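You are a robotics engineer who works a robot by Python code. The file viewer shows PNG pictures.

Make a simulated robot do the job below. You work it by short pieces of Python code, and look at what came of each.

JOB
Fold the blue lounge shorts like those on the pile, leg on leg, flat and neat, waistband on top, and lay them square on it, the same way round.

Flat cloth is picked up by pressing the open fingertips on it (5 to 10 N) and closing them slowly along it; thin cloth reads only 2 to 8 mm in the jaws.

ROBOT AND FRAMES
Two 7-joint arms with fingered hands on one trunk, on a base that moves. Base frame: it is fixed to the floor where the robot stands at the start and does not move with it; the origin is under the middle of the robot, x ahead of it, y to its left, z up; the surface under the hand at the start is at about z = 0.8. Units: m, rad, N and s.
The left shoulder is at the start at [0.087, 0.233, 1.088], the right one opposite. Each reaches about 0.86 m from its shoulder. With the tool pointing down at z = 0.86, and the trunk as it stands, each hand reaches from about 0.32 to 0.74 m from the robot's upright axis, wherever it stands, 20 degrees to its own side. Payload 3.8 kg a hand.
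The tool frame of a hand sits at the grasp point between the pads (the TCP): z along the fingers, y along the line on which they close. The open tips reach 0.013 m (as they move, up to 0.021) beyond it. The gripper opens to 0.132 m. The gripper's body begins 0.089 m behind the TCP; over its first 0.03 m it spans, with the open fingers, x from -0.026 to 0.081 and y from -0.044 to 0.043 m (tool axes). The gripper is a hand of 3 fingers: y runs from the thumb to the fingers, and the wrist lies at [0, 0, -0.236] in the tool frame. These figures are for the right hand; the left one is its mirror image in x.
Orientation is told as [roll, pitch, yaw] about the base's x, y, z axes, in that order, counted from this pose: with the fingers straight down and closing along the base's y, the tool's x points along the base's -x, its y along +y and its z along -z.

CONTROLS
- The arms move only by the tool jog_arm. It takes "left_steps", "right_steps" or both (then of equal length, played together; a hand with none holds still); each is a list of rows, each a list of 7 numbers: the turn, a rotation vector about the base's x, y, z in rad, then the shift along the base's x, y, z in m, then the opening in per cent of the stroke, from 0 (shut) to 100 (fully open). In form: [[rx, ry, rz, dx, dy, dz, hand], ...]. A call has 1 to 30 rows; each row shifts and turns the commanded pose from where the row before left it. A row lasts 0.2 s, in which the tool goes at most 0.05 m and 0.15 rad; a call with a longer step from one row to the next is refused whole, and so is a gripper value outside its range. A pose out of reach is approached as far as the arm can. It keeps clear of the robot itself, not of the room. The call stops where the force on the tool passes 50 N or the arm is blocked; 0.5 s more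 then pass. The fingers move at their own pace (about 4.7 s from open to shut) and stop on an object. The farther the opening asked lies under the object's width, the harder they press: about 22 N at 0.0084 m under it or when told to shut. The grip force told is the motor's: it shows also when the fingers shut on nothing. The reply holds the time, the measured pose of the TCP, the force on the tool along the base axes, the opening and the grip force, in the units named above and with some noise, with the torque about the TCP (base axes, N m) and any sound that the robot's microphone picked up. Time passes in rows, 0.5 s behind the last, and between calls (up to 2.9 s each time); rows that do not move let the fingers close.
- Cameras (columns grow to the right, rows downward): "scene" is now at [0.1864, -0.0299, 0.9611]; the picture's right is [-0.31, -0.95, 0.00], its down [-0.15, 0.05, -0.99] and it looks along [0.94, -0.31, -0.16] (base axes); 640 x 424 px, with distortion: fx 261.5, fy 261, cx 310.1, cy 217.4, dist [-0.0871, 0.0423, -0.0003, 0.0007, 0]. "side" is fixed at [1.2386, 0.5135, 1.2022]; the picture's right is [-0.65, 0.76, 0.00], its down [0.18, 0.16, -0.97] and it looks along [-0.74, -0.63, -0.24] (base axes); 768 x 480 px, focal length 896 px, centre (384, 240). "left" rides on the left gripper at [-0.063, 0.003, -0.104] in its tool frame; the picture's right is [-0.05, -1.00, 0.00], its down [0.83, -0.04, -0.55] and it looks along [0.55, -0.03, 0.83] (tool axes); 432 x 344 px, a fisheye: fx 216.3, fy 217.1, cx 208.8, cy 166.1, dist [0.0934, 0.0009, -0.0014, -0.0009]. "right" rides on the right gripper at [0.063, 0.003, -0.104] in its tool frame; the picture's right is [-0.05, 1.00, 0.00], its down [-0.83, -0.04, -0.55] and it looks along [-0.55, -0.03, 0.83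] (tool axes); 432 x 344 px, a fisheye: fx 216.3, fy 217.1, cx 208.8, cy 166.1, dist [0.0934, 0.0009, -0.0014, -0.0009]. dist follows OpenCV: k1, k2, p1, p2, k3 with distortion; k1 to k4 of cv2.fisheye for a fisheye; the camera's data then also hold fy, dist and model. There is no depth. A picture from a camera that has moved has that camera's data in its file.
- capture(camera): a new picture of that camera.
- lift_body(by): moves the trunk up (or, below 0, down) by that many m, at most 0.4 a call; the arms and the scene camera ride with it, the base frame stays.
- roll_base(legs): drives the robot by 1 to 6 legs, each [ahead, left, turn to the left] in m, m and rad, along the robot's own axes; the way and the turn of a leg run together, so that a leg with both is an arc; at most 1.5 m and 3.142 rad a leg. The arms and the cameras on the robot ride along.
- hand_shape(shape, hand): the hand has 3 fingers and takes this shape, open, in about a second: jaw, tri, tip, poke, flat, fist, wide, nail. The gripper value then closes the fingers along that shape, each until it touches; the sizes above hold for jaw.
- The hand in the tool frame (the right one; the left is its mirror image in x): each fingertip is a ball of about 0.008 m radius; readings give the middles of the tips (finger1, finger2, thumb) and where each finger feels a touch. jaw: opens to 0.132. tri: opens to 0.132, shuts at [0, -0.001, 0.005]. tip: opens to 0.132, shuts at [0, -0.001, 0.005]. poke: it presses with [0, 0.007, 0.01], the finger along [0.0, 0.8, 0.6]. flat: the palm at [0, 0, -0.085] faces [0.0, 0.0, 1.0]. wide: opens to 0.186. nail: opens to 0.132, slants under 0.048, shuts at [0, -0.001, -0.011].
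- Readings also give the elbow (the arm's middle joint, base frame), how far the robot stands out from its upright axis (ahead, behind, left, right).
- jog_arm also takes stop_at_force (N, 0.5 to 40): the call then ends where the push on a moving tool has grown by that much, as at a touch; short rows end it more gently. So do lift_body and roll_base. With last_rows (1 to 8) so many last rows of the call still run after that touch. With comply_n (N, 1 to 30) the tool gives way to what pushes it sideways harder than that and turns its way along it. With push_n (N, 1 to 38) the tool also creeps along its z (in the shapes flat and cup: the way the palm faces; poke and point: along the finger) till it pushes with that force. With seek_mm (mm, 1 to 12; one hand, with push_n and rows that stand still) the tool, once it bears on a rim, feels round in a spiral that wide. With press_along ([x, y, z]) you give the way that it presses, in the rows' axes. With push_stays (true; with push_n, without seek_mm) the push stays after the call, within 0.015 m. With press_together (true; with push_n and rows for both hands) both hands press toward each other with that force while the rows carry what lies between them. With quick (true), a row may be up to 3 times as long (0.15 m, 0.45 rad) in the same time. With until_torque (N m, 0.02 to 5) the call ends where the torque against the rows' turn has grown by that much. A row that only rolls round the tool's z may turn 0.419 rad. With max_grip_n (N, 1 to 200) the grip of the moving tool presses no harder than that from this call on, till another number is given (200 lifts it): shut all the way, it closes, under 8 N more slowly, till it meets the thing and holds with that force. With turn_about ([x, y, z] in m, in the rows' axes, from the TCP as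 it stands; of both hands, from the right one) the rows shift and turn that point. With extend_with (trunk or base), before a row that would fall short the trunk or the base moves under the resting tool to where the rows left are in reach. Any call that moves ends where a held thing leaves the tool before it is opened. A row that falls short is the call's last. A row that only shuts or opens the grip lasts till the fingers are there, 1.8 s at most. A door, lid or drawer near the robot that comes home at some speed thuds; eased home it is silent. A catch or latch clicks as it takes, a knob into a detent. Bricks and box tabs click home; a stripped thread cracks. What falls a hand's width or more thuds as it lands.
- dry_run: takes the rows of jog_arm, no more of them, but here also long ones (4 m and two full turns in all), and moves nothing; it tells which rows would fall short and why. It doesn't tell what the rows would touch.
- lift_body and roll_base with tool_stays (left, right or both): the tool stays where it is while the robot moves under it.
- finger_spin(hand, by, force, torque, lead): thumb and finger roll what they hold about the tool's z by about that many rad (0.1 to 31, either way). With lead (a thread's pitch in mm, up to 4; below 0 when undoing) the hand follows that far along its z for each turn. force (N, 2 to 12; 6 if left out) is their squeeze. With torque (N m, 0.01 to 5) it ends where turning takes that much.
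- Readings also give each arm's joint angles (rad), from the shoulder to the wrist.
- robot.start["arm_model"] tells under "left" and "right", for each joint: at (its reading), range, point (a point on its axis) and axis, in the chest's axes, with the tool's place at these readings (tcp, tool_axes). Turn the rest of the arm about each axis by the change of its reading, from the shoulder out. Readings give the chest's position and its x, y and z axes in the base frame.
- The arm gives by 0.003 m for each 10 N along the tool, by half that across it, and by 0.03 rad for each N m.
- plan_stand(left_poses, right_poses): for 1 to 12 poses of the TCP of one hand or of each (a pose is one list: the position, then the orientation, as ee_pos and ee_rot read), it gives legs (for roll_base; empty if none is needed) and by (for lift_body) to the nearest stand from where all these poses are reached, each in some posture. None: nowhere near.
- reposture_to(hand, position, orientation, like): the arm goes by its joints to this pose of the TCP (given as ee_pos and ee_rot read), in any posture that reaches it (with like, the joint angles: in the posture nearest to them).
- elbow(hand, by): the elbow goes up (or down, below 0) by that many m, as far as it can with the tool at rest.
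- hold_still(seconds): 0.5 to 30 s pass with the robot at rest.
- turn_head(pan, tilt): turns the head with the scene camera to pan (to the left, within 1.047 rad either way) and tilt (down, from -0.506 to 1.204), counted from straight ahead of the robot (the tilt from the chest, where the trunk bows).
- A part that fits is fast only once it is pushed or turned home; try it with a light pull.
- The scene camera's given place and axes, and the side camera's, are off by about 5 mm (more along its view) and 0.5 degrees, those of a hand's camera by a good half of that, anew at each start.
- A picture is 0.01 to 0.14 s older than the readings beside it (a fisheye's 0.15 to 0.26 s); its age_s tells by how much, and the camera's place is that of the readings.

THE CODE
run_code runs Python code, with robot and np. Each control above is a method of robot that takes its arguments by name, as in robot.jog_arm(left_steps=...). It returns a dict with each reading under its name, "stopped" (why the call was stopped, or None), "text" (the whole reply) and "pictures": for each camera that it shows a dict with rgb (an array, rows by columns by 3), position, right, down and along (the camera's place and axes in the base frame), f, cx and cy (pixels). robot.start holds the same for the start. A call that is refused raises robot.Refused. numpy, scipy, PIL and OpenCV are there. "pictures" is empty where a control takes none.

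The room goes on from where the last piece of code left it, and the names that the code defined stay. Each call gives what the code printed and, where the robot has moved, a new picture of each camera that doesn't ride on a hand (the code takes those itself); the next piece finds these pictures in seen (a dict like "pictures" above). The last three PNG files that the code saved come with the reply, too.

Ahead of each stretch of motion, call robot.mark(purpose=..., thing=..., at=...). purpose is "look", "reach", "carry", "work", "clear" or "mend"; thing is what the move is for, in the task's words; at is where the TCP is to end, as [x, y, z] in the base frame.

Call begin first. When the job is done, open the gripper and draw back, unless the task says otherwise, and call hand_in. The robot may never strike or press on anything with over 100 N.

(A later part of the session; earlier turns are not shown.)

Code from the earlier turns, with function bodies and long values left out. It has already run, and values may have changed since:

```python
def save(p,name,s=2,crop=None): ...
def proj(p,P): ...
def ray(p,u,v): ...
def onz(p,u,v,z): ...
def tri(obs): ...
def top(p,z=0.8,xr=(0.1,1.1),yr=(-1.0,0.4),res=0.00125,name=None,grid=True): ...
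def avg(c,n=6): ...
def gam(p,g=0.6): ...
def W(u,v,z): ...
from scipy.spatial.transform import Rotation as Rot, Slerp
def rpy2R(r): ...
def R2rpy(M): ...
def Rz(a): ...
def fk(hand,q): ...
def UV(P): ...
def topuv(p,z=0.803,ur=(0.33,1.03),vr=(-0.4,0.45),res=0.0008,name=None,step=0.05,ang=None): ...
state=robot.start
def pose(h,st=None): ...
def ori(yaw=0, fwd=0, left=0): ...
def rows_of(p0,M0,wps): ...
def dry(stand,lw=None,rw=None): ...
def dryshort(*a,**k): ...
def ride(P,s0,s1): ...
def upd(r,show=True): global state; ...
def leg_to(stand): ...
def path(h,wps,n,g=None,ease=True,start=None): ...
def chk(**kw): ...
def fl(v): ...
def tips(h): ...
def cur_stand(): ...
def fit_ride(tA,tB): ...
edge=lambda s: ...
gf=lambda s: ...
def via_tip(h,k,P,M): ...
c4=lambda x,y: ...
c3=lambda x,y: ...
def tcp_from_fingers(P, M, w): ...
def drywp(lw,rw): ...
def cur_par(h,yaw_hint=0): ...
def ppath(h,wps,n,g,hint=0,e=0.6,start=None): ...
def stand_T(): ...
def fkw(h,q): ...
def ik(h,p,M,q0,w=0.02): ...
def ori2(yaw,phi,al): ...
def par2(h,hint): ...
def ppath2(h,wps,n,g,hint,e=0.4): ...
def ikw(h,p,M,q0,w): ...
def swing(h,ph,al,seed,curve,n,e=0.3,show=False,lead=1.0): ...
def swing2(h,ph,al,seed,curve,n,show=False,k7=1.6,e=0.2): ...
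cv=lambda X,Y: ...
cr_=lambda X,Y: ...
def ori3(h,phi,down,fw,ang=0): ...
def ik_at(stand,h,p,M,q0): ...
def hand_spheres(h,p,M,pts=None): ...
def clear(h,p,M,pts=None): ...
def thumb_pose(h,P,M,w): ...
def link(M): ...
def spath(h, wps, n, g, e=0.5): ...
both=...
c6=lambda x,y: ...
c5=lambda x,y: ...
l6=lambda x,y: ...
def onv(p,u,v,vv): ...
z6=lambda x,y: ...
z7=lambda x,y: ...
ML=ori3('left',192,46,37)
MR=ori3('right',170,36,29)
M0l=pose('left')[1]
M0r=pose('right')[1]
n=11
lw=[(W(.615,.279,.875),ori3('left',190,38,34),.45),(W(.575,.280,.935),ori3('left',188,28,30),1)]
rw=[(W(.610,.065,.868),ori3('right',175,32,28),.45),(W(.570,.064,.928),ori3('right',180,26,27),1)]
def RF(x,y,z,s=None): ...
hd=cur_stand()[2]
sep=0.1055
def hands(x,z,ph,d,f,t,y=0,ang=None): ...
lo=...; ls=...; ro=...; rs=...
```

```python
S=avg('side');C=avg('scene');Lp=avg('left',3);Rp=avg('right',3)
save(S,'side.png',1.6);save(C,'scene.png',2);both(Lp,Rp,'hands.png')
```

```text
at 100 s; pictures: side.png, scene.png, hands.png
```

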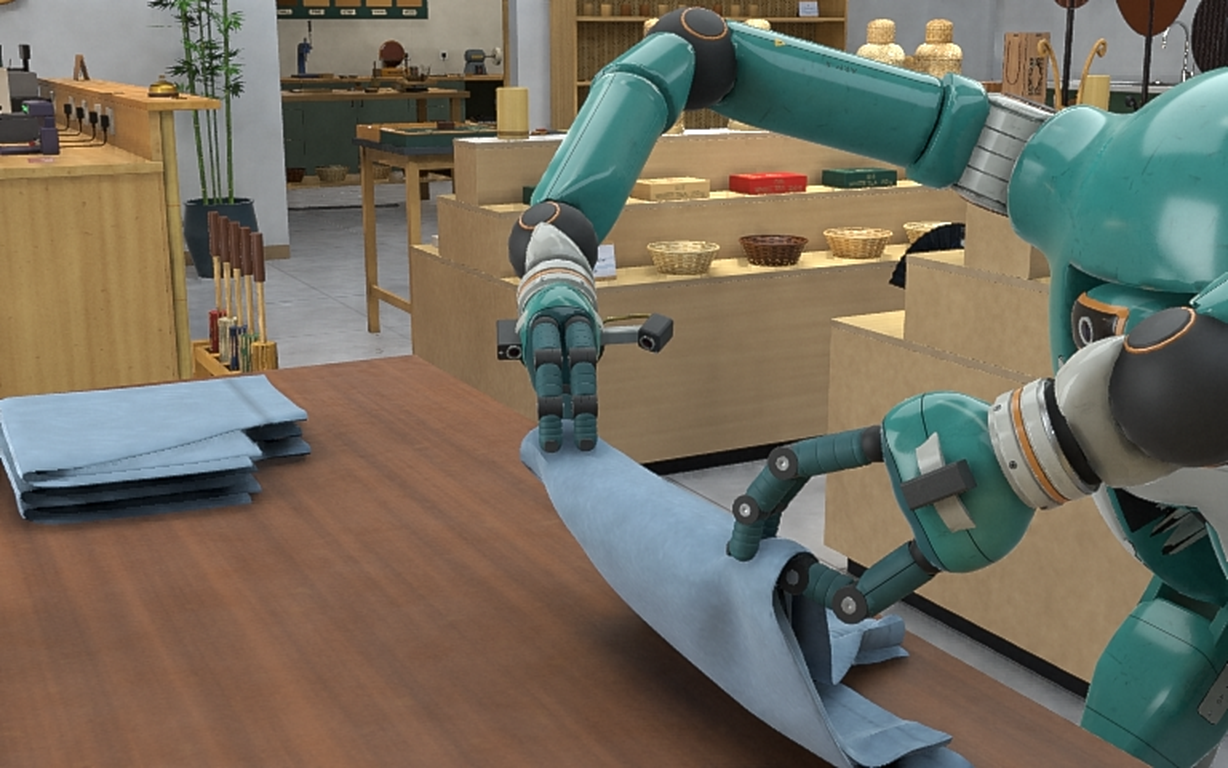

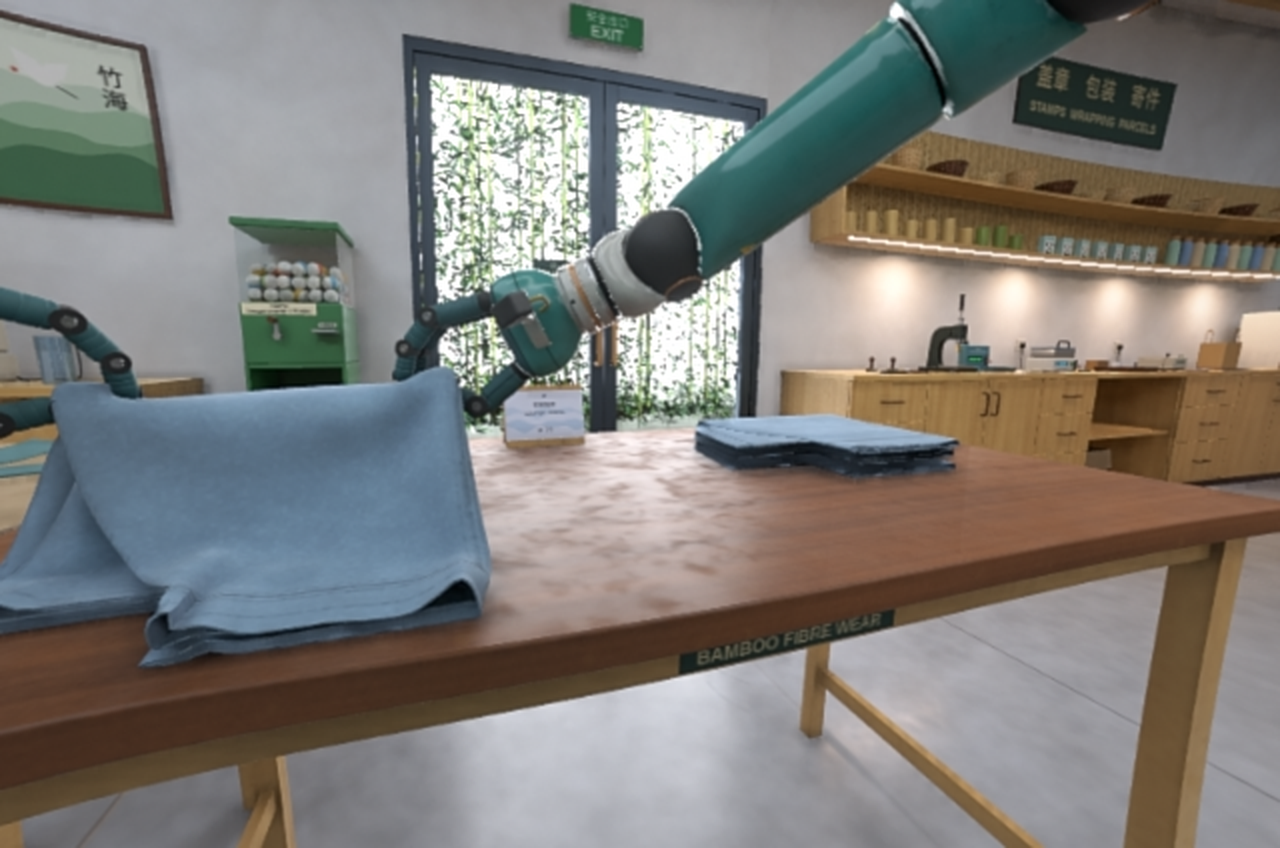

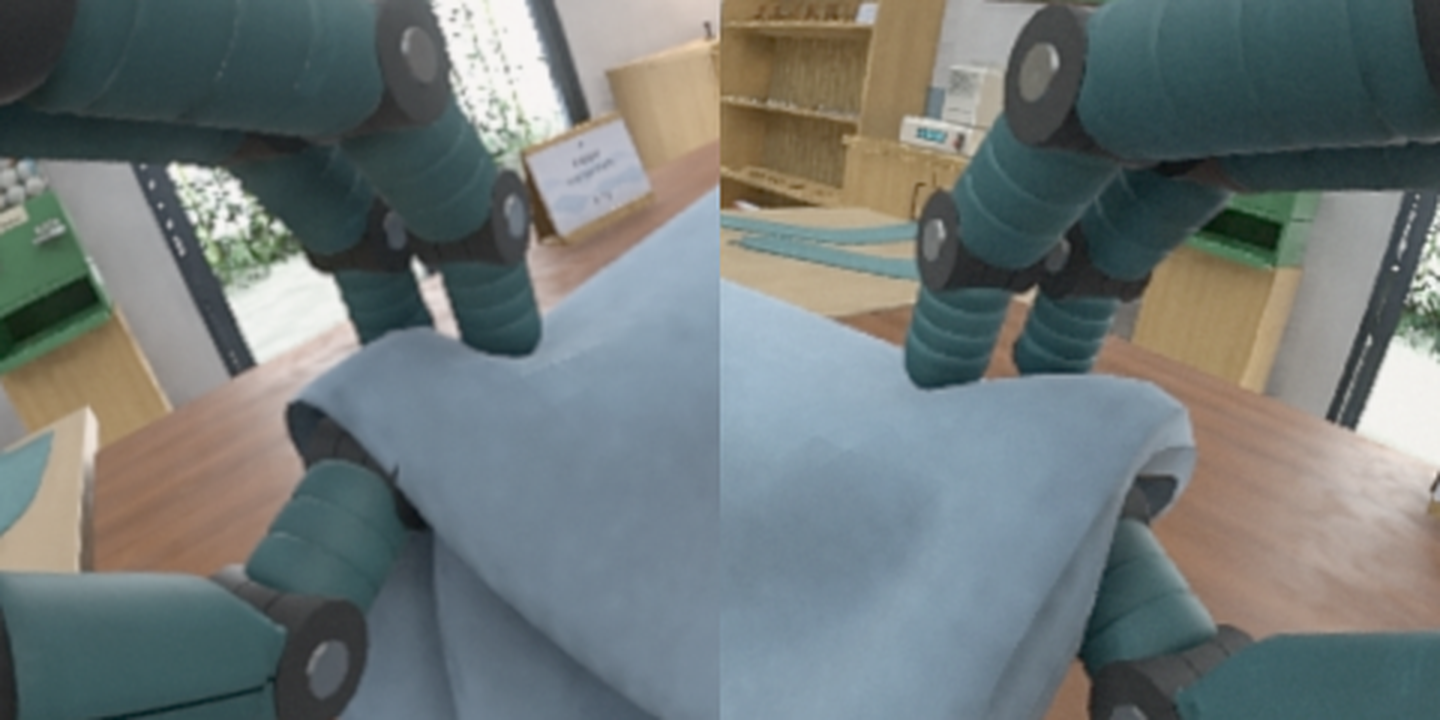

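```python
def short(t): return ' | '.join(l[:200] for l in t.split('\n') if 'fingertips' not in l)
def plan2(wps,n,e=0.5):
    Lw=[w[0] for w in wps];Rw=[w[1] for w in wps]
    a,pa=spath('left',Lw,n,0,e);b,pb=spath('right',Rw,n,0,e);return a,b,pa,pb
for x0,z0,d,f in [(0.44,1.125,0,15),(0.48,1.125,0,20),(0.52,1.125,0,20),(0.52,1.125,5,25),(0.56,1.125,5,25),(0.56,1.125,10,28),(0.6,1.125,10,28),(0.48,1.125,-8,20)]:
    a,b,pa,pb=plan2([hands(0.6*0.66+0.4*x0+0.0,1.04,182,0.5*(27+d),0.5*(28+f),0.5,y=0.04),hands(x0,z0,180,d,f,1)],14)
    print(x0,z0,d,f,short(robot.dry_run(left_steps=a,right_steps=b)['text']));print()
```

```text
0.44 1.125 0 15 every row is in reach

0.48 1.125 0 20 every row is in reach

0.52 1.125 0 20 every row is in reach

0.52 1.125 5 25 every row is in reach

0.56 1.125 5 25 every row is in reach

0.56 1.125 10 28 every row is in reach

0.6 1.125 10 28 every row is in reach

0.48 1.125 -8 20 every row is in reach
at 100 s; pictures: scene, side
```

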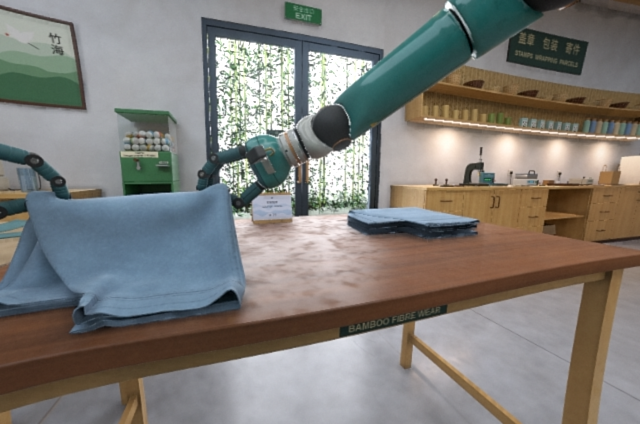

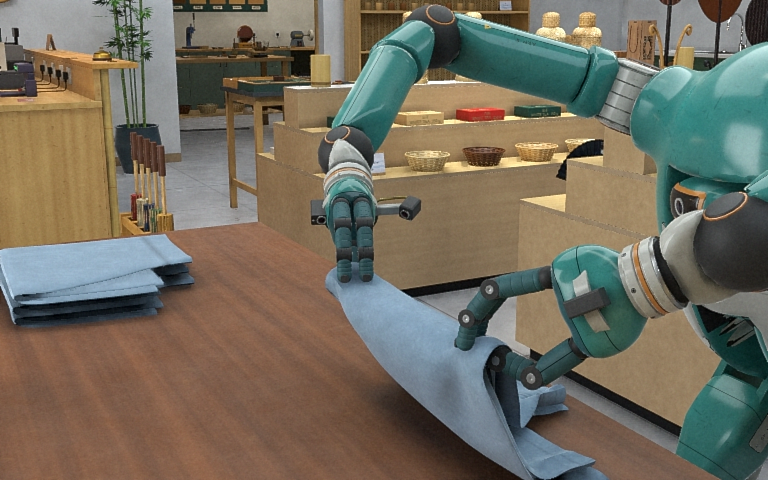

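```python
nT=np.array([0.932,-0.363,0]);nT/=np.linalg.norm(nT);lT=np.array([-nT[1],nT[0],0])
TF=lambda P:np.array([P@nT,P@lT,P[2]]).round(4)
def onplane(p,u,v,n,d):
    a=onz(p,u,v,0.5) ; o=np.array(p['position']);r=a-o
    return o+r*(d-o@n)/(r@n)
for u,v in [(1172/2,565/2),(1243/2,543/2),(1128/2,846/2),(1198/2,846/2)]:
    print([TF(onplane(C,u,v,nT,d)) for d in (0.38,0.40,0.43)])
print('far-right leg foot',TF(onz(C,810/2,737/2,0)))
for P in [(0.690,-0.616),(0.578,-0.872),(0.411,-0.599),(0.34,-0.77),(0.52,-0.52)]: print(TF(np.array([*P,0.842])))
x,y,h_=state['robot x, y, heading'];print('robot',TF(np.array([x,y,0])),np.degrees(h_),np.degrees(np.arctan2(nT[1],nT[0])))
print(robot.start['text'][:1500])
```

```text
[array([ 0.38  , -0.6604,  0.7301]), array([ 0.4   , -0.7108,  0.7145]), array([ 0.43  , -0.7863,  0.691 ])]
[array([ 0.38  , -0.7866,  0.7407]), array([ 0.4   , -0.8455,  0.7257]), array([ 0.43  , -0.9338,  0.7033])]
[array([ 0.38  , -0.6626,  0.3736]), array([ 0.4   , -0.7131,  0.3338]), array([ 0.43  , -0.7888,  0.2742])]
[array([ 0.38  , -0.8009,  0.3323]), array([ 0.4   , -0.8608,  0.2898]), array([ 0.43  , -0.9506,  0.2259])]
far-right leg foot [ 1.0027 -0.7386  0.    ]
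[ 0.8665 -0.3236  0.842 ]
[ 0.8551 -0.6028  0.842 ]
[ 0.6004 -0.409   0.842 ]
[ 0.5963 -0.5941  0.842 ]
[ 0.6733 -0.2958  0.842 ]
robot [-0.1013  0.1157  0.    ] -22.058875112536693 -21.280166310775016
clock: 0.0
left_ee_pos: [0.4342, 0.0238, 1.0021]
left_ee_rot: [-0.005, 0.007, 0.002]
left_wrist_force: [0.0, 0.0, 0.0]
left_wrist_torque: [0.0, 0.0, 0.0]
left_grip_width: 0.132
left_gripper_force: 0.0
left_shape: jaw
left_fingertips: [[-0.0127, 0.0739, 0.0051], [0.0119, 0.0733, 0.0052], [0.0002, -0.0747, 0.0046]]
left_joint angles: [2.323, 0.869, -1.319, 1.796, -1.171, 1.632, -0.106]
left_elbow: [0.3759, 0.316, 1.2079]
right_ee_pos: [0.4084, -0.3211, 1.04]
right_ee_rot: [-0.009, 0.0, -0.002]
right_wrist_force: [0.0, 0.0, 0.0]
right_wrist_torque: [0.0, 0.0, 0.0]
right_grip_width: 0.132
right_gripper_force: 0.1
right_shape: jaw
right_fingertips: [[0.0107, 0.0739, 0.0056], [-0.0132, 0.0742, 0.0048], [0.0002, -0.0748, 0.0038]]
right_joint angles: [2.669, 1.723, -1.773, 2.012, -1.098, 1.74, 2.386]
right_elbow: [0.1892, -0.5129, 1.2149]
trunk travel left (down, up): [-0.375, 0.106]
robot x, y, heading: [0.0012, -0.0006, -0.002]
stands out: [0.53, 0.28, 0.37, 0.59]
chest position: [0.041, -0.0, 1.0744]
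chest axes: [[0.8932, 0.0, -0.4496], [0.0, 1.0, 0.0], [0.4496, 0.0, 0.8932]]
head pan, tilt: [-0.316, 0.162]
at 100 s; pictures: none, as the robot has not moved
```

```python
def TB(n,l,z=0): return n*nT+l*lT+np.array([0,0,z])
sp=UV(TB(0.115,-0.445));stand_p=np.array([sp[0],sp[1],-21.9+17.5]);print(stand_p,leg_to(stand_p))
for h in ('left','right'):
    x,y,h_=state['robot x, y, heading'];print(h,(Rz(-h_)@(pose(h)[0]-[x,y,0])).round(3))
wl=[hands(0.575,1.03,182,16,26,0.5,y=0.095,ang=-2.5),hands(0.48,1.125,180,3,21,1,y=0.0)]
a,b,pa,pb=plan2(wl,16)
print([round(np.linalg.norm(p[0]-q[0]),4) for p,q in zip(pa,pb)])
chk(left_steps=a,right_steps=b)
seq=wl+[hands(0.48,1.09,180,5,22,0,y=-0.02),hands(0.55,1.06,180,10,24,0,y=-0.02),hands(0.64,0.98,180,17,26,0,y=-0.02),hands(0.70,0.91,180,22,28,0,y=-0.02),hands(0.73,0.868,180,24,28,0,y=-0.02)]
print(drywp([(w[0][0],w[0][1],0) for w in seq],[(w[1][0],w[1][1],0) for w in seq]))
```

```text
[ 0.0854 -0.4516 -4.4   ] [0.2231338823954738, -0.5580418134716028, 0.0027728938132418612]
left [0.654 0.21  0.935]
right [ 0.667 -0.005  0.929]
[np.float64(0.2148), np.float64(0.2141), np.float64(0.2133), np.float64(0.2125), np.float64(0.2117), np.float64(0.2112), np.float64(0.2109), np.float64(0.2111), np.float64(0.2114), np.float64(0.2114), np.float64(0.2113), np.float64(0.2111), np.float64(0.211), np.float64(0.2109), np.float64(0.211), np.float64(0.2111)]
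left_steps max step 0.023 0.039
right_steps max step 0.023 0.033
every row is in reach
every row is in reach
at 100 s; pictures: scene, side
```

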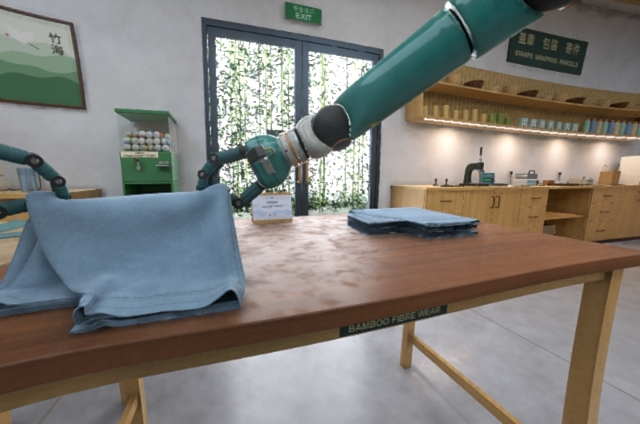

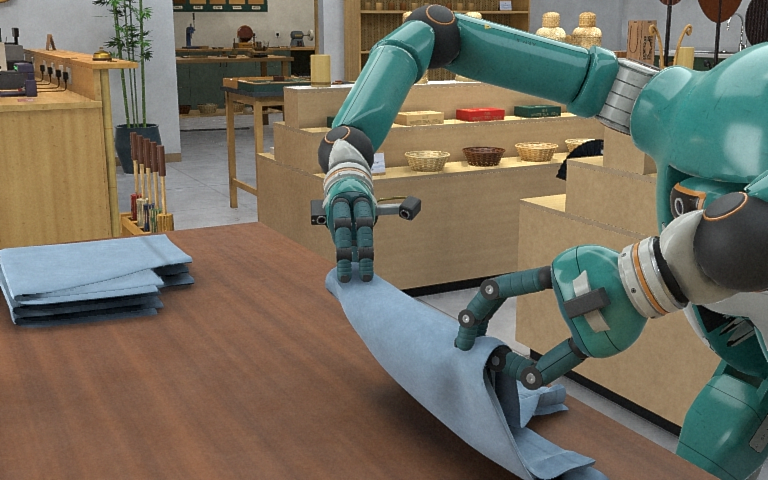

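```python
robot.mark(purpose="carry",thing="folded blue lounge shorts",at=[float(x) for x in wl[-1][1][0]])
r=upd(robot.jog_arm(left_steps=a,right_steps=b))
print(r['left_joint angles'],r['right_joint angles'],r['chest position'])
S=avg('side');C=avg('scene');Lp=avg('left',3);Rp=avg('right',3)
save(S,'side.png',1.6);save(C,'scene.png',2);both(Lp,Rp,'hands.png')
```

```text
stopped: None clock 103.3
left uvz [0.3934 0.1904 1.1281] rpy [ 86.9   4.2 178.8] F [0.5, -0.4, -1.0] w 0.003 gf 22.3
right uvz [ 0.3766 -0.0214  1.1214] rpy [ 87.2   4.  -43. ] F [1.3, 2.4, 1.8] w 0.0073 gf 21.9
base [-0.0935  0.1222] -4.6
[2.599, 1.791, -2.101, 2.229, -2.552, -0.379, -2.037] [2.412, 1.791, -1.923, 2.224, -2.571, -0.391, -1.89] [-0.0141, 0.1309, 1.0749]
at 105 s; pictures: scene, side, side.png, scene.png, hands.png
```

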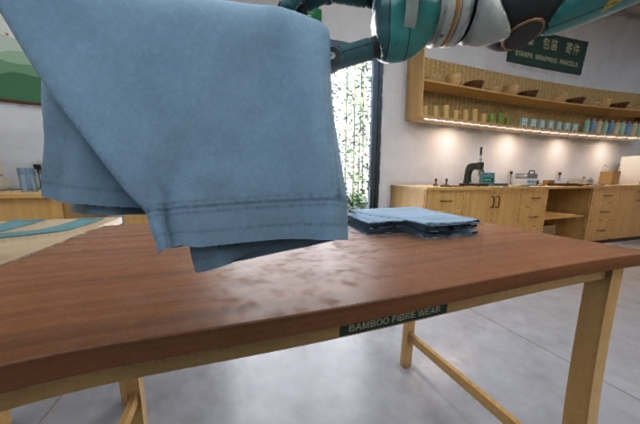

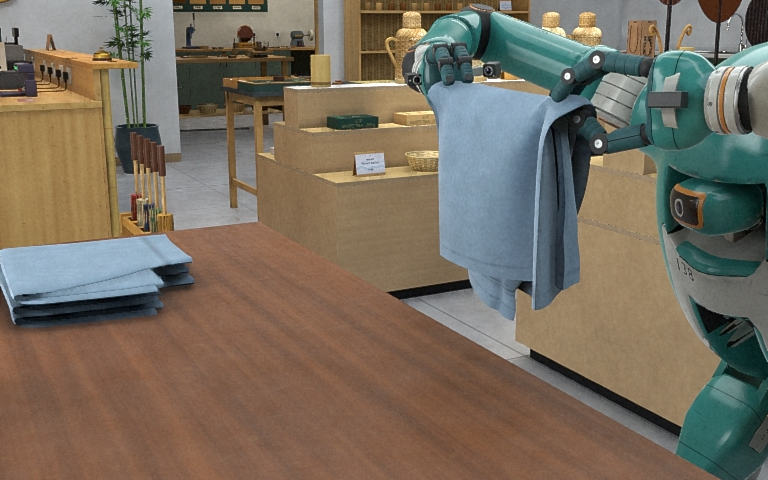

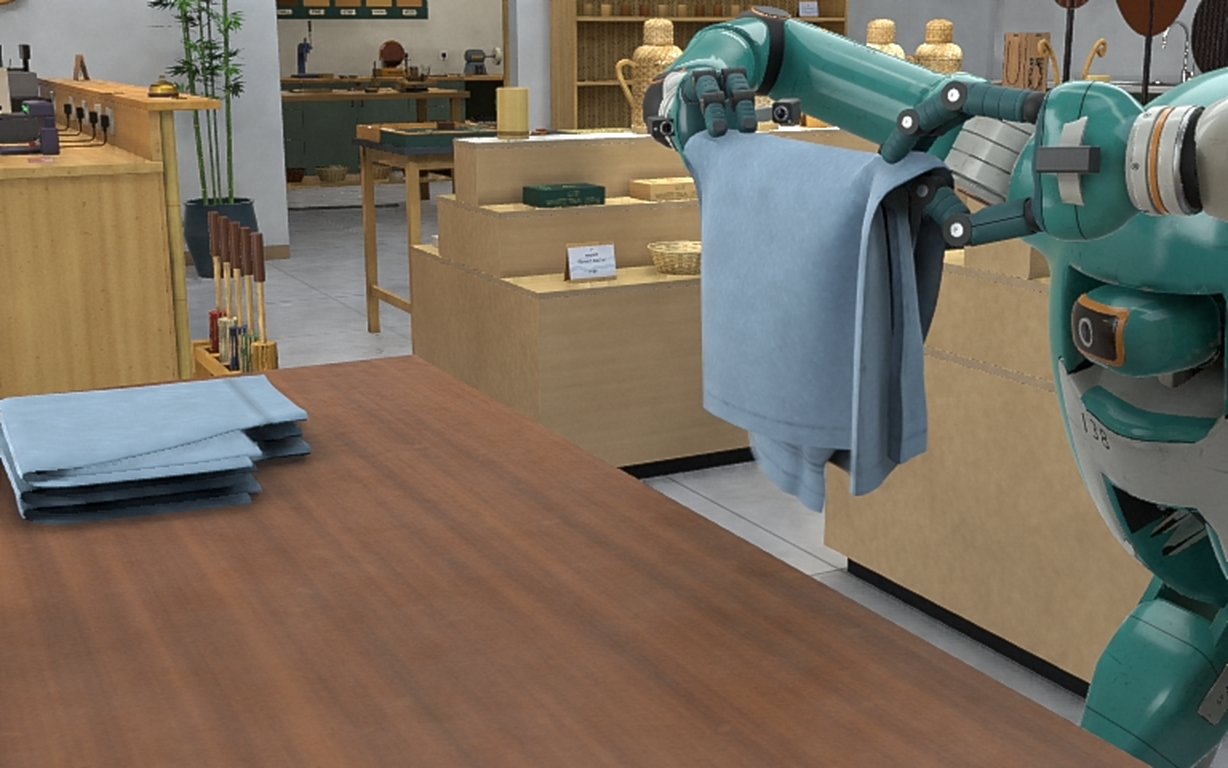

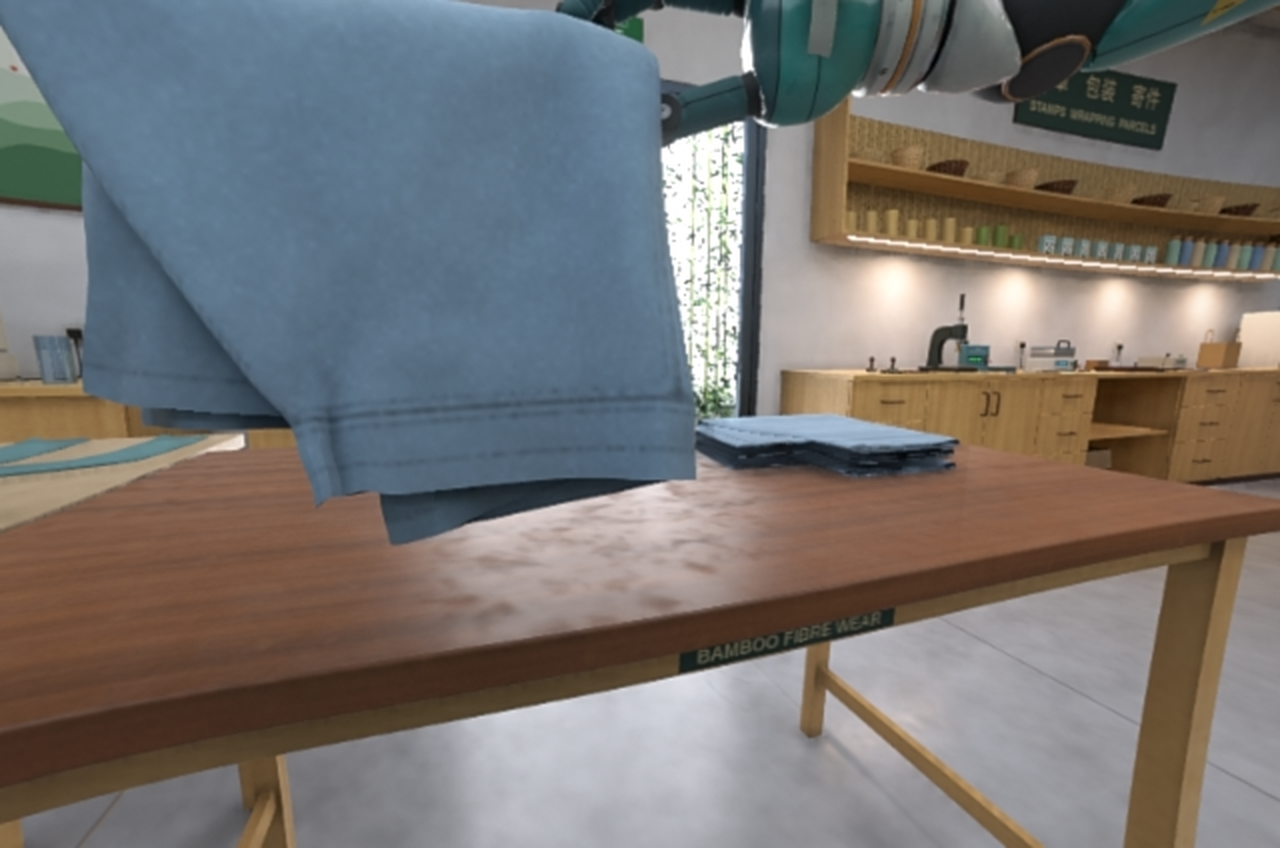

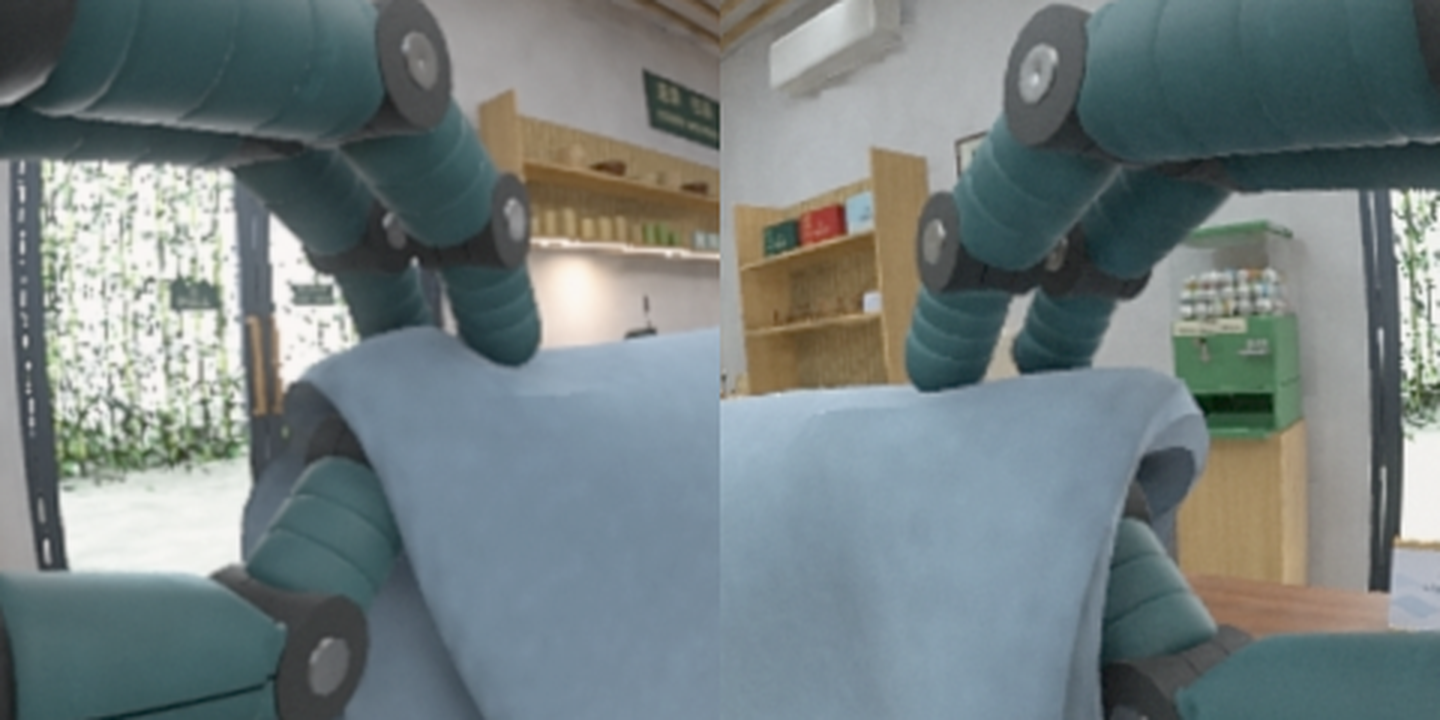

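```python
S=avg('side',12)
save(gam(S,0.7),'side.png',4,crop=(400,30,660,330))
im=np.hstack([np.rot90(gam(Lp,.7)['rgb'],-1),np.rot90(gam(Rp,.7)['rgb'],1)]);save(im,'hands.png',2.2)
save(gam(C,0.7),'scene.png',3.5,crop=(0,0,400,300))
print(r['left_fingertips'],[l for l in r['text'].split('\n') if 'touch' in l])
```

```text
[[-0.0117, 0.0067, 0.0036], [0.0126, 0.0058, 0.0034], [0.0002, -0.0056, 0.001]] []
at 105 s; pictures: side.png, hands.png, scene.png
```

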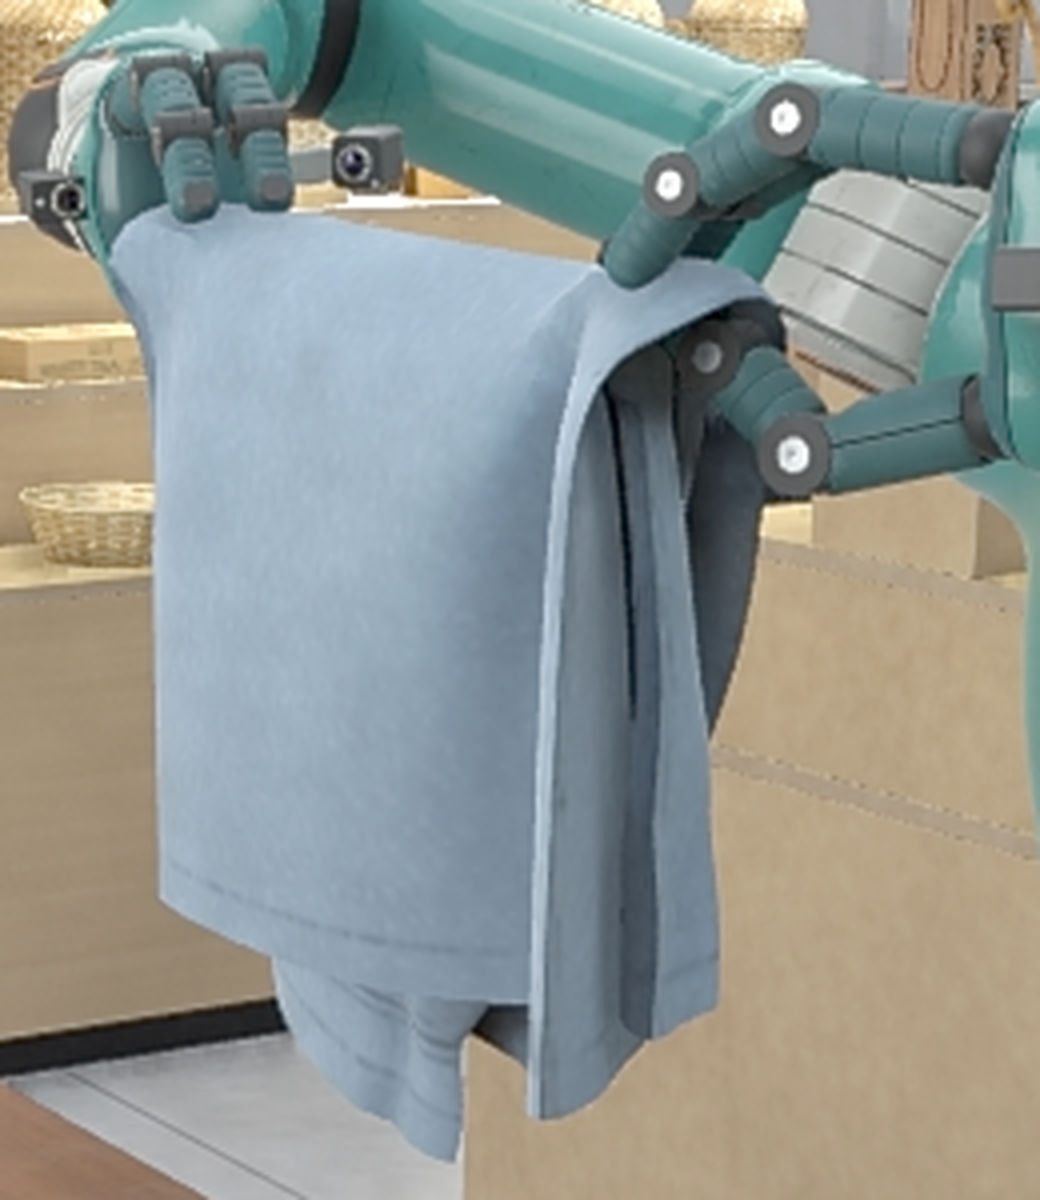

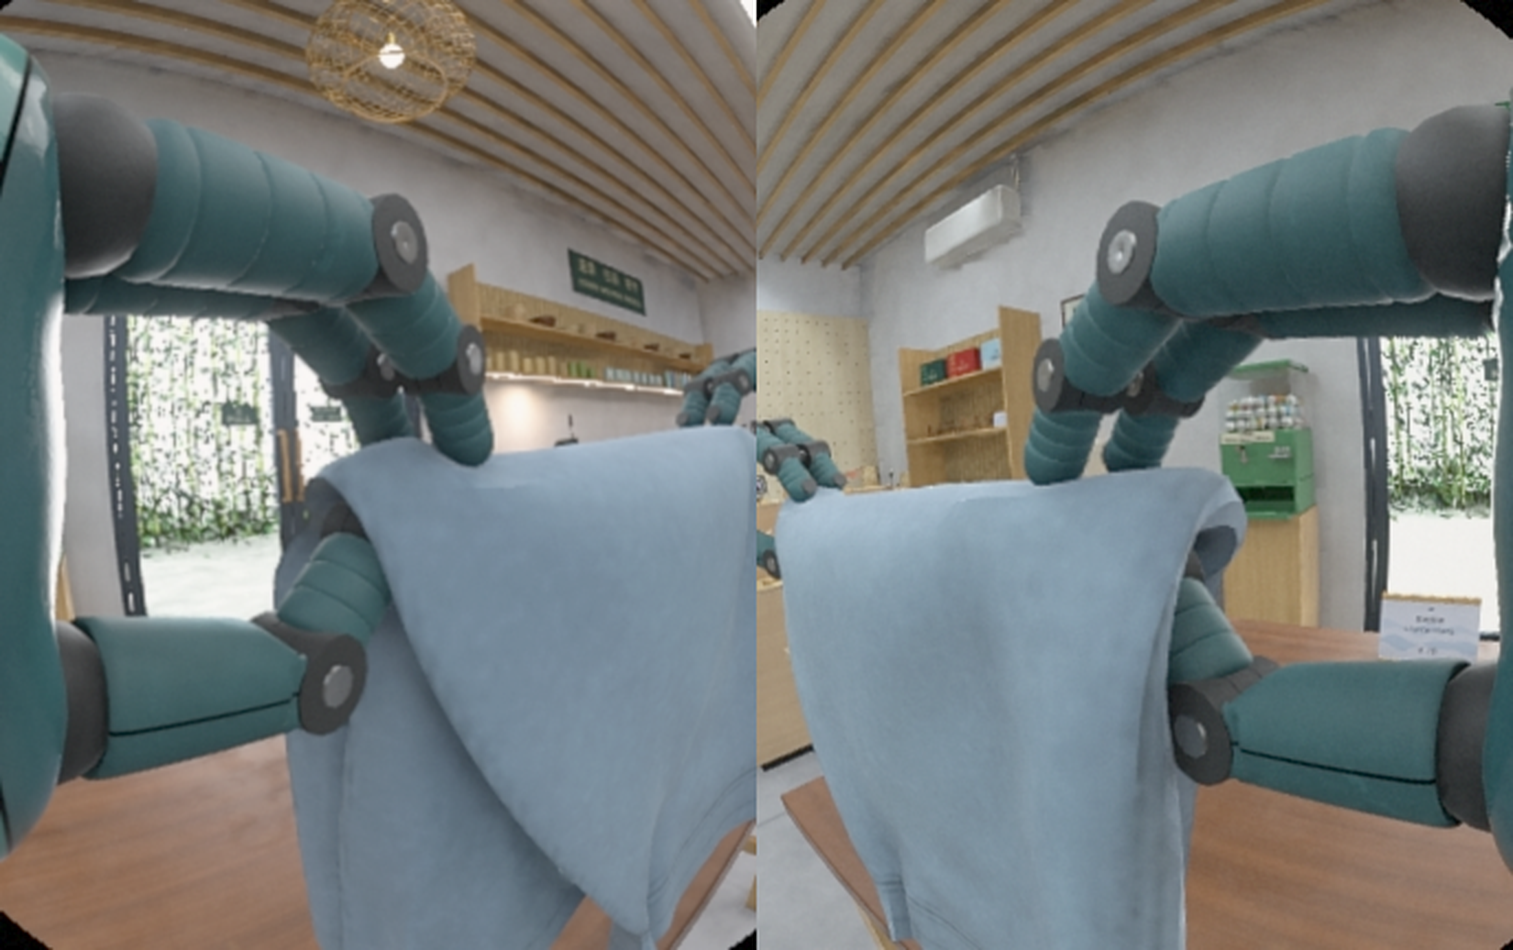

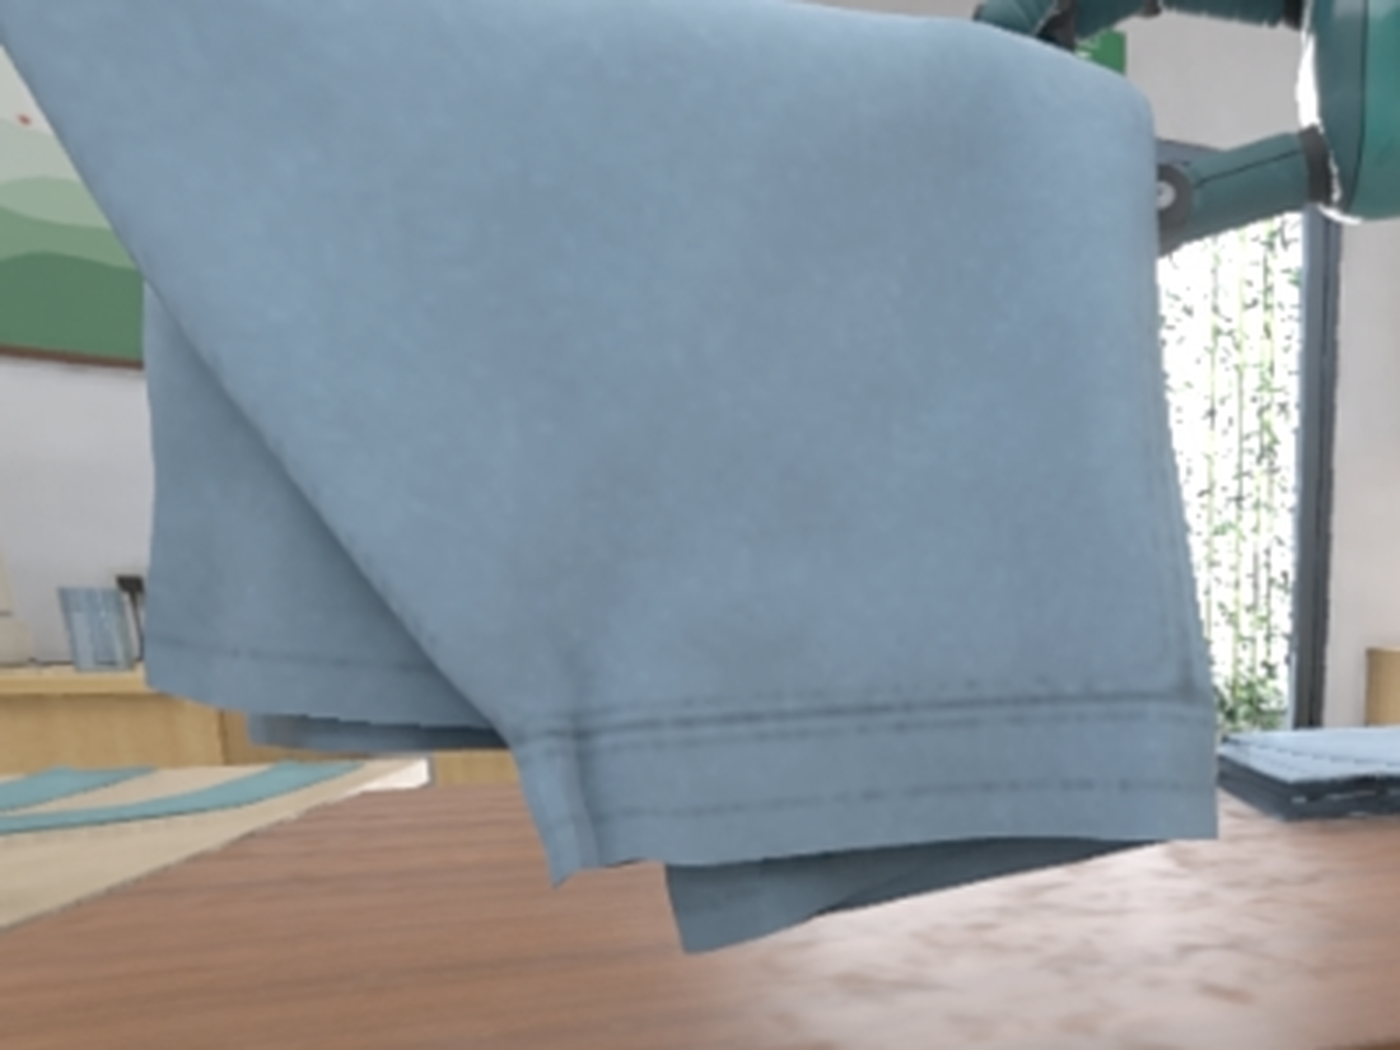

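```python
def RB(P):
    x,y,h_=state['robot x, y, heading'];return (Rz(-h_)@(np.array(P)-[x,y,0])).round(4)
sd=lambda u,v:(S,400+u/4,30+v/4);sc=lambda u,v:(C,u/3.5,v/3.5)
# left hand picture was rotated clockwise: (x,y)->(col=y,row=343-x)
lh=lambda u,v:(Lp,v/2.2,343-u/2.2)
rh=lambda u,v:(Rp,431-v/2.2,u/2.2-344)
for name,obs in [('inner waist L',[sd(450,1160),sc(690,950)]),('outer waist L',[sc(555,885),lh(648,935)]),('hem near L (inner?)',[sd(718,1005),sc(148,688)]),('hem far L (outer?)',[sd(535,1118),sc(250,742)]),('hem swap1',[sd(718,1005),sc(250,742)]),('hem swap2',[sd(535,1118),sc(148,688)]),('waist R',[sc(1217,838),sd(275,960)])]:
    X,e=tri(obs);print(name,RB(X),e)
for h in ('left','right'): print(h,RB(pose(h)[0]))
print(RB(C['position']),RB(S['position']))
```

```text
inner waist L [0.4668 0.0046 0.8597] [array([-0.9, -1.3]), array([-1. ,  1.5])]
outer waist L [0.4315 0.022  0.9012] [array([ 9.1, -8.4]), array([9.7, 2. ])]
hem near L (inner?) [0.4764 0.132  0.9418] [array([-1. , -1.2]), array([-1.6,  1.4])]
hem far L (outer?) [0.5379 0.1408 0.9214] [array([0.3, 0.4]), array([ 0.3, -0.4])]
hem swap1 [0.4494 0.0997 0.9297] [array([-1. , -1.3]), array([-1.7,  1.6])]
hem swap2 [0.5682 0.1808 0.9377] [array([0.3, 0.5]), array([ 0.4, -0.4])]
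waist R [ 0.4314 -0.1494  0.8844] [array([-2.5,  7.5]), array([-1.5, -6.1])]
left [0.4799 0.1066 1.1281]
right [ 0.48   -0.1058  1.1214]
[ 0.186  -0.0289  0.9611] [1.058  0.8267 1.2022]
at 105 s; pictures: none, as the robot has not moved
```

```python
S_h,C_h,L_h,R_h=S,C,Lp,Rp
lg=leg_to(stand_p);print(lg)
robot.mark(purpose="carry",thing="folded blue lounge shorts",at=[float(x) for x in RF(0.48,-sep,1.122,stand_p)])
r=upd(robot.roll_base(legs=[lg]))
x,y,h_=state['robot x, y, heading'];print(TF(np.array([x,y,0])),np.degrees(h_),[TF(pose(h)[0]) for h in ('left','right')])
S=avg('side');C=avg('scene');Lp=avg('left',4);Rp=avg('right',4)
save(S,'side.png',1.6);save(C,'scene.png',2)
im=np.hstack([np.rot90(gam(Lp,.7)['rgb'],-1),np.rot90(gam(Rp,.7)['rgb'],1)]);save(im,'hands.png',2.2)
```

```text
[0.22317130978940278, -0.5581345453247661, 0.0027728938132418612]
stopped: None clock 110.4
left uvz [ 0.5708 -0.3757  1.1277] rpy [ 86.9   4.1 178.3] F [0.5, -0.5, -0.7] w 0.003 gf 21.9
right uvz [ 0.5519 -0.5877  1.1213] rpy [ 87.2   4.  -43.5] F [1.4, 2.3, 1.5] w 0.0073 gf 21.9
base [ 0.0817 -0.4363] -5.5
[ 0.1103 -0.43    0.    ] -22.97560758474601 [array([ 0.5943, -0.3373,  1.1277]), array([ 0.5894, -0.55  ,  1.1213])]
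at 112 s; pictures: scene, side, side.png, scene.png, hands.png
```

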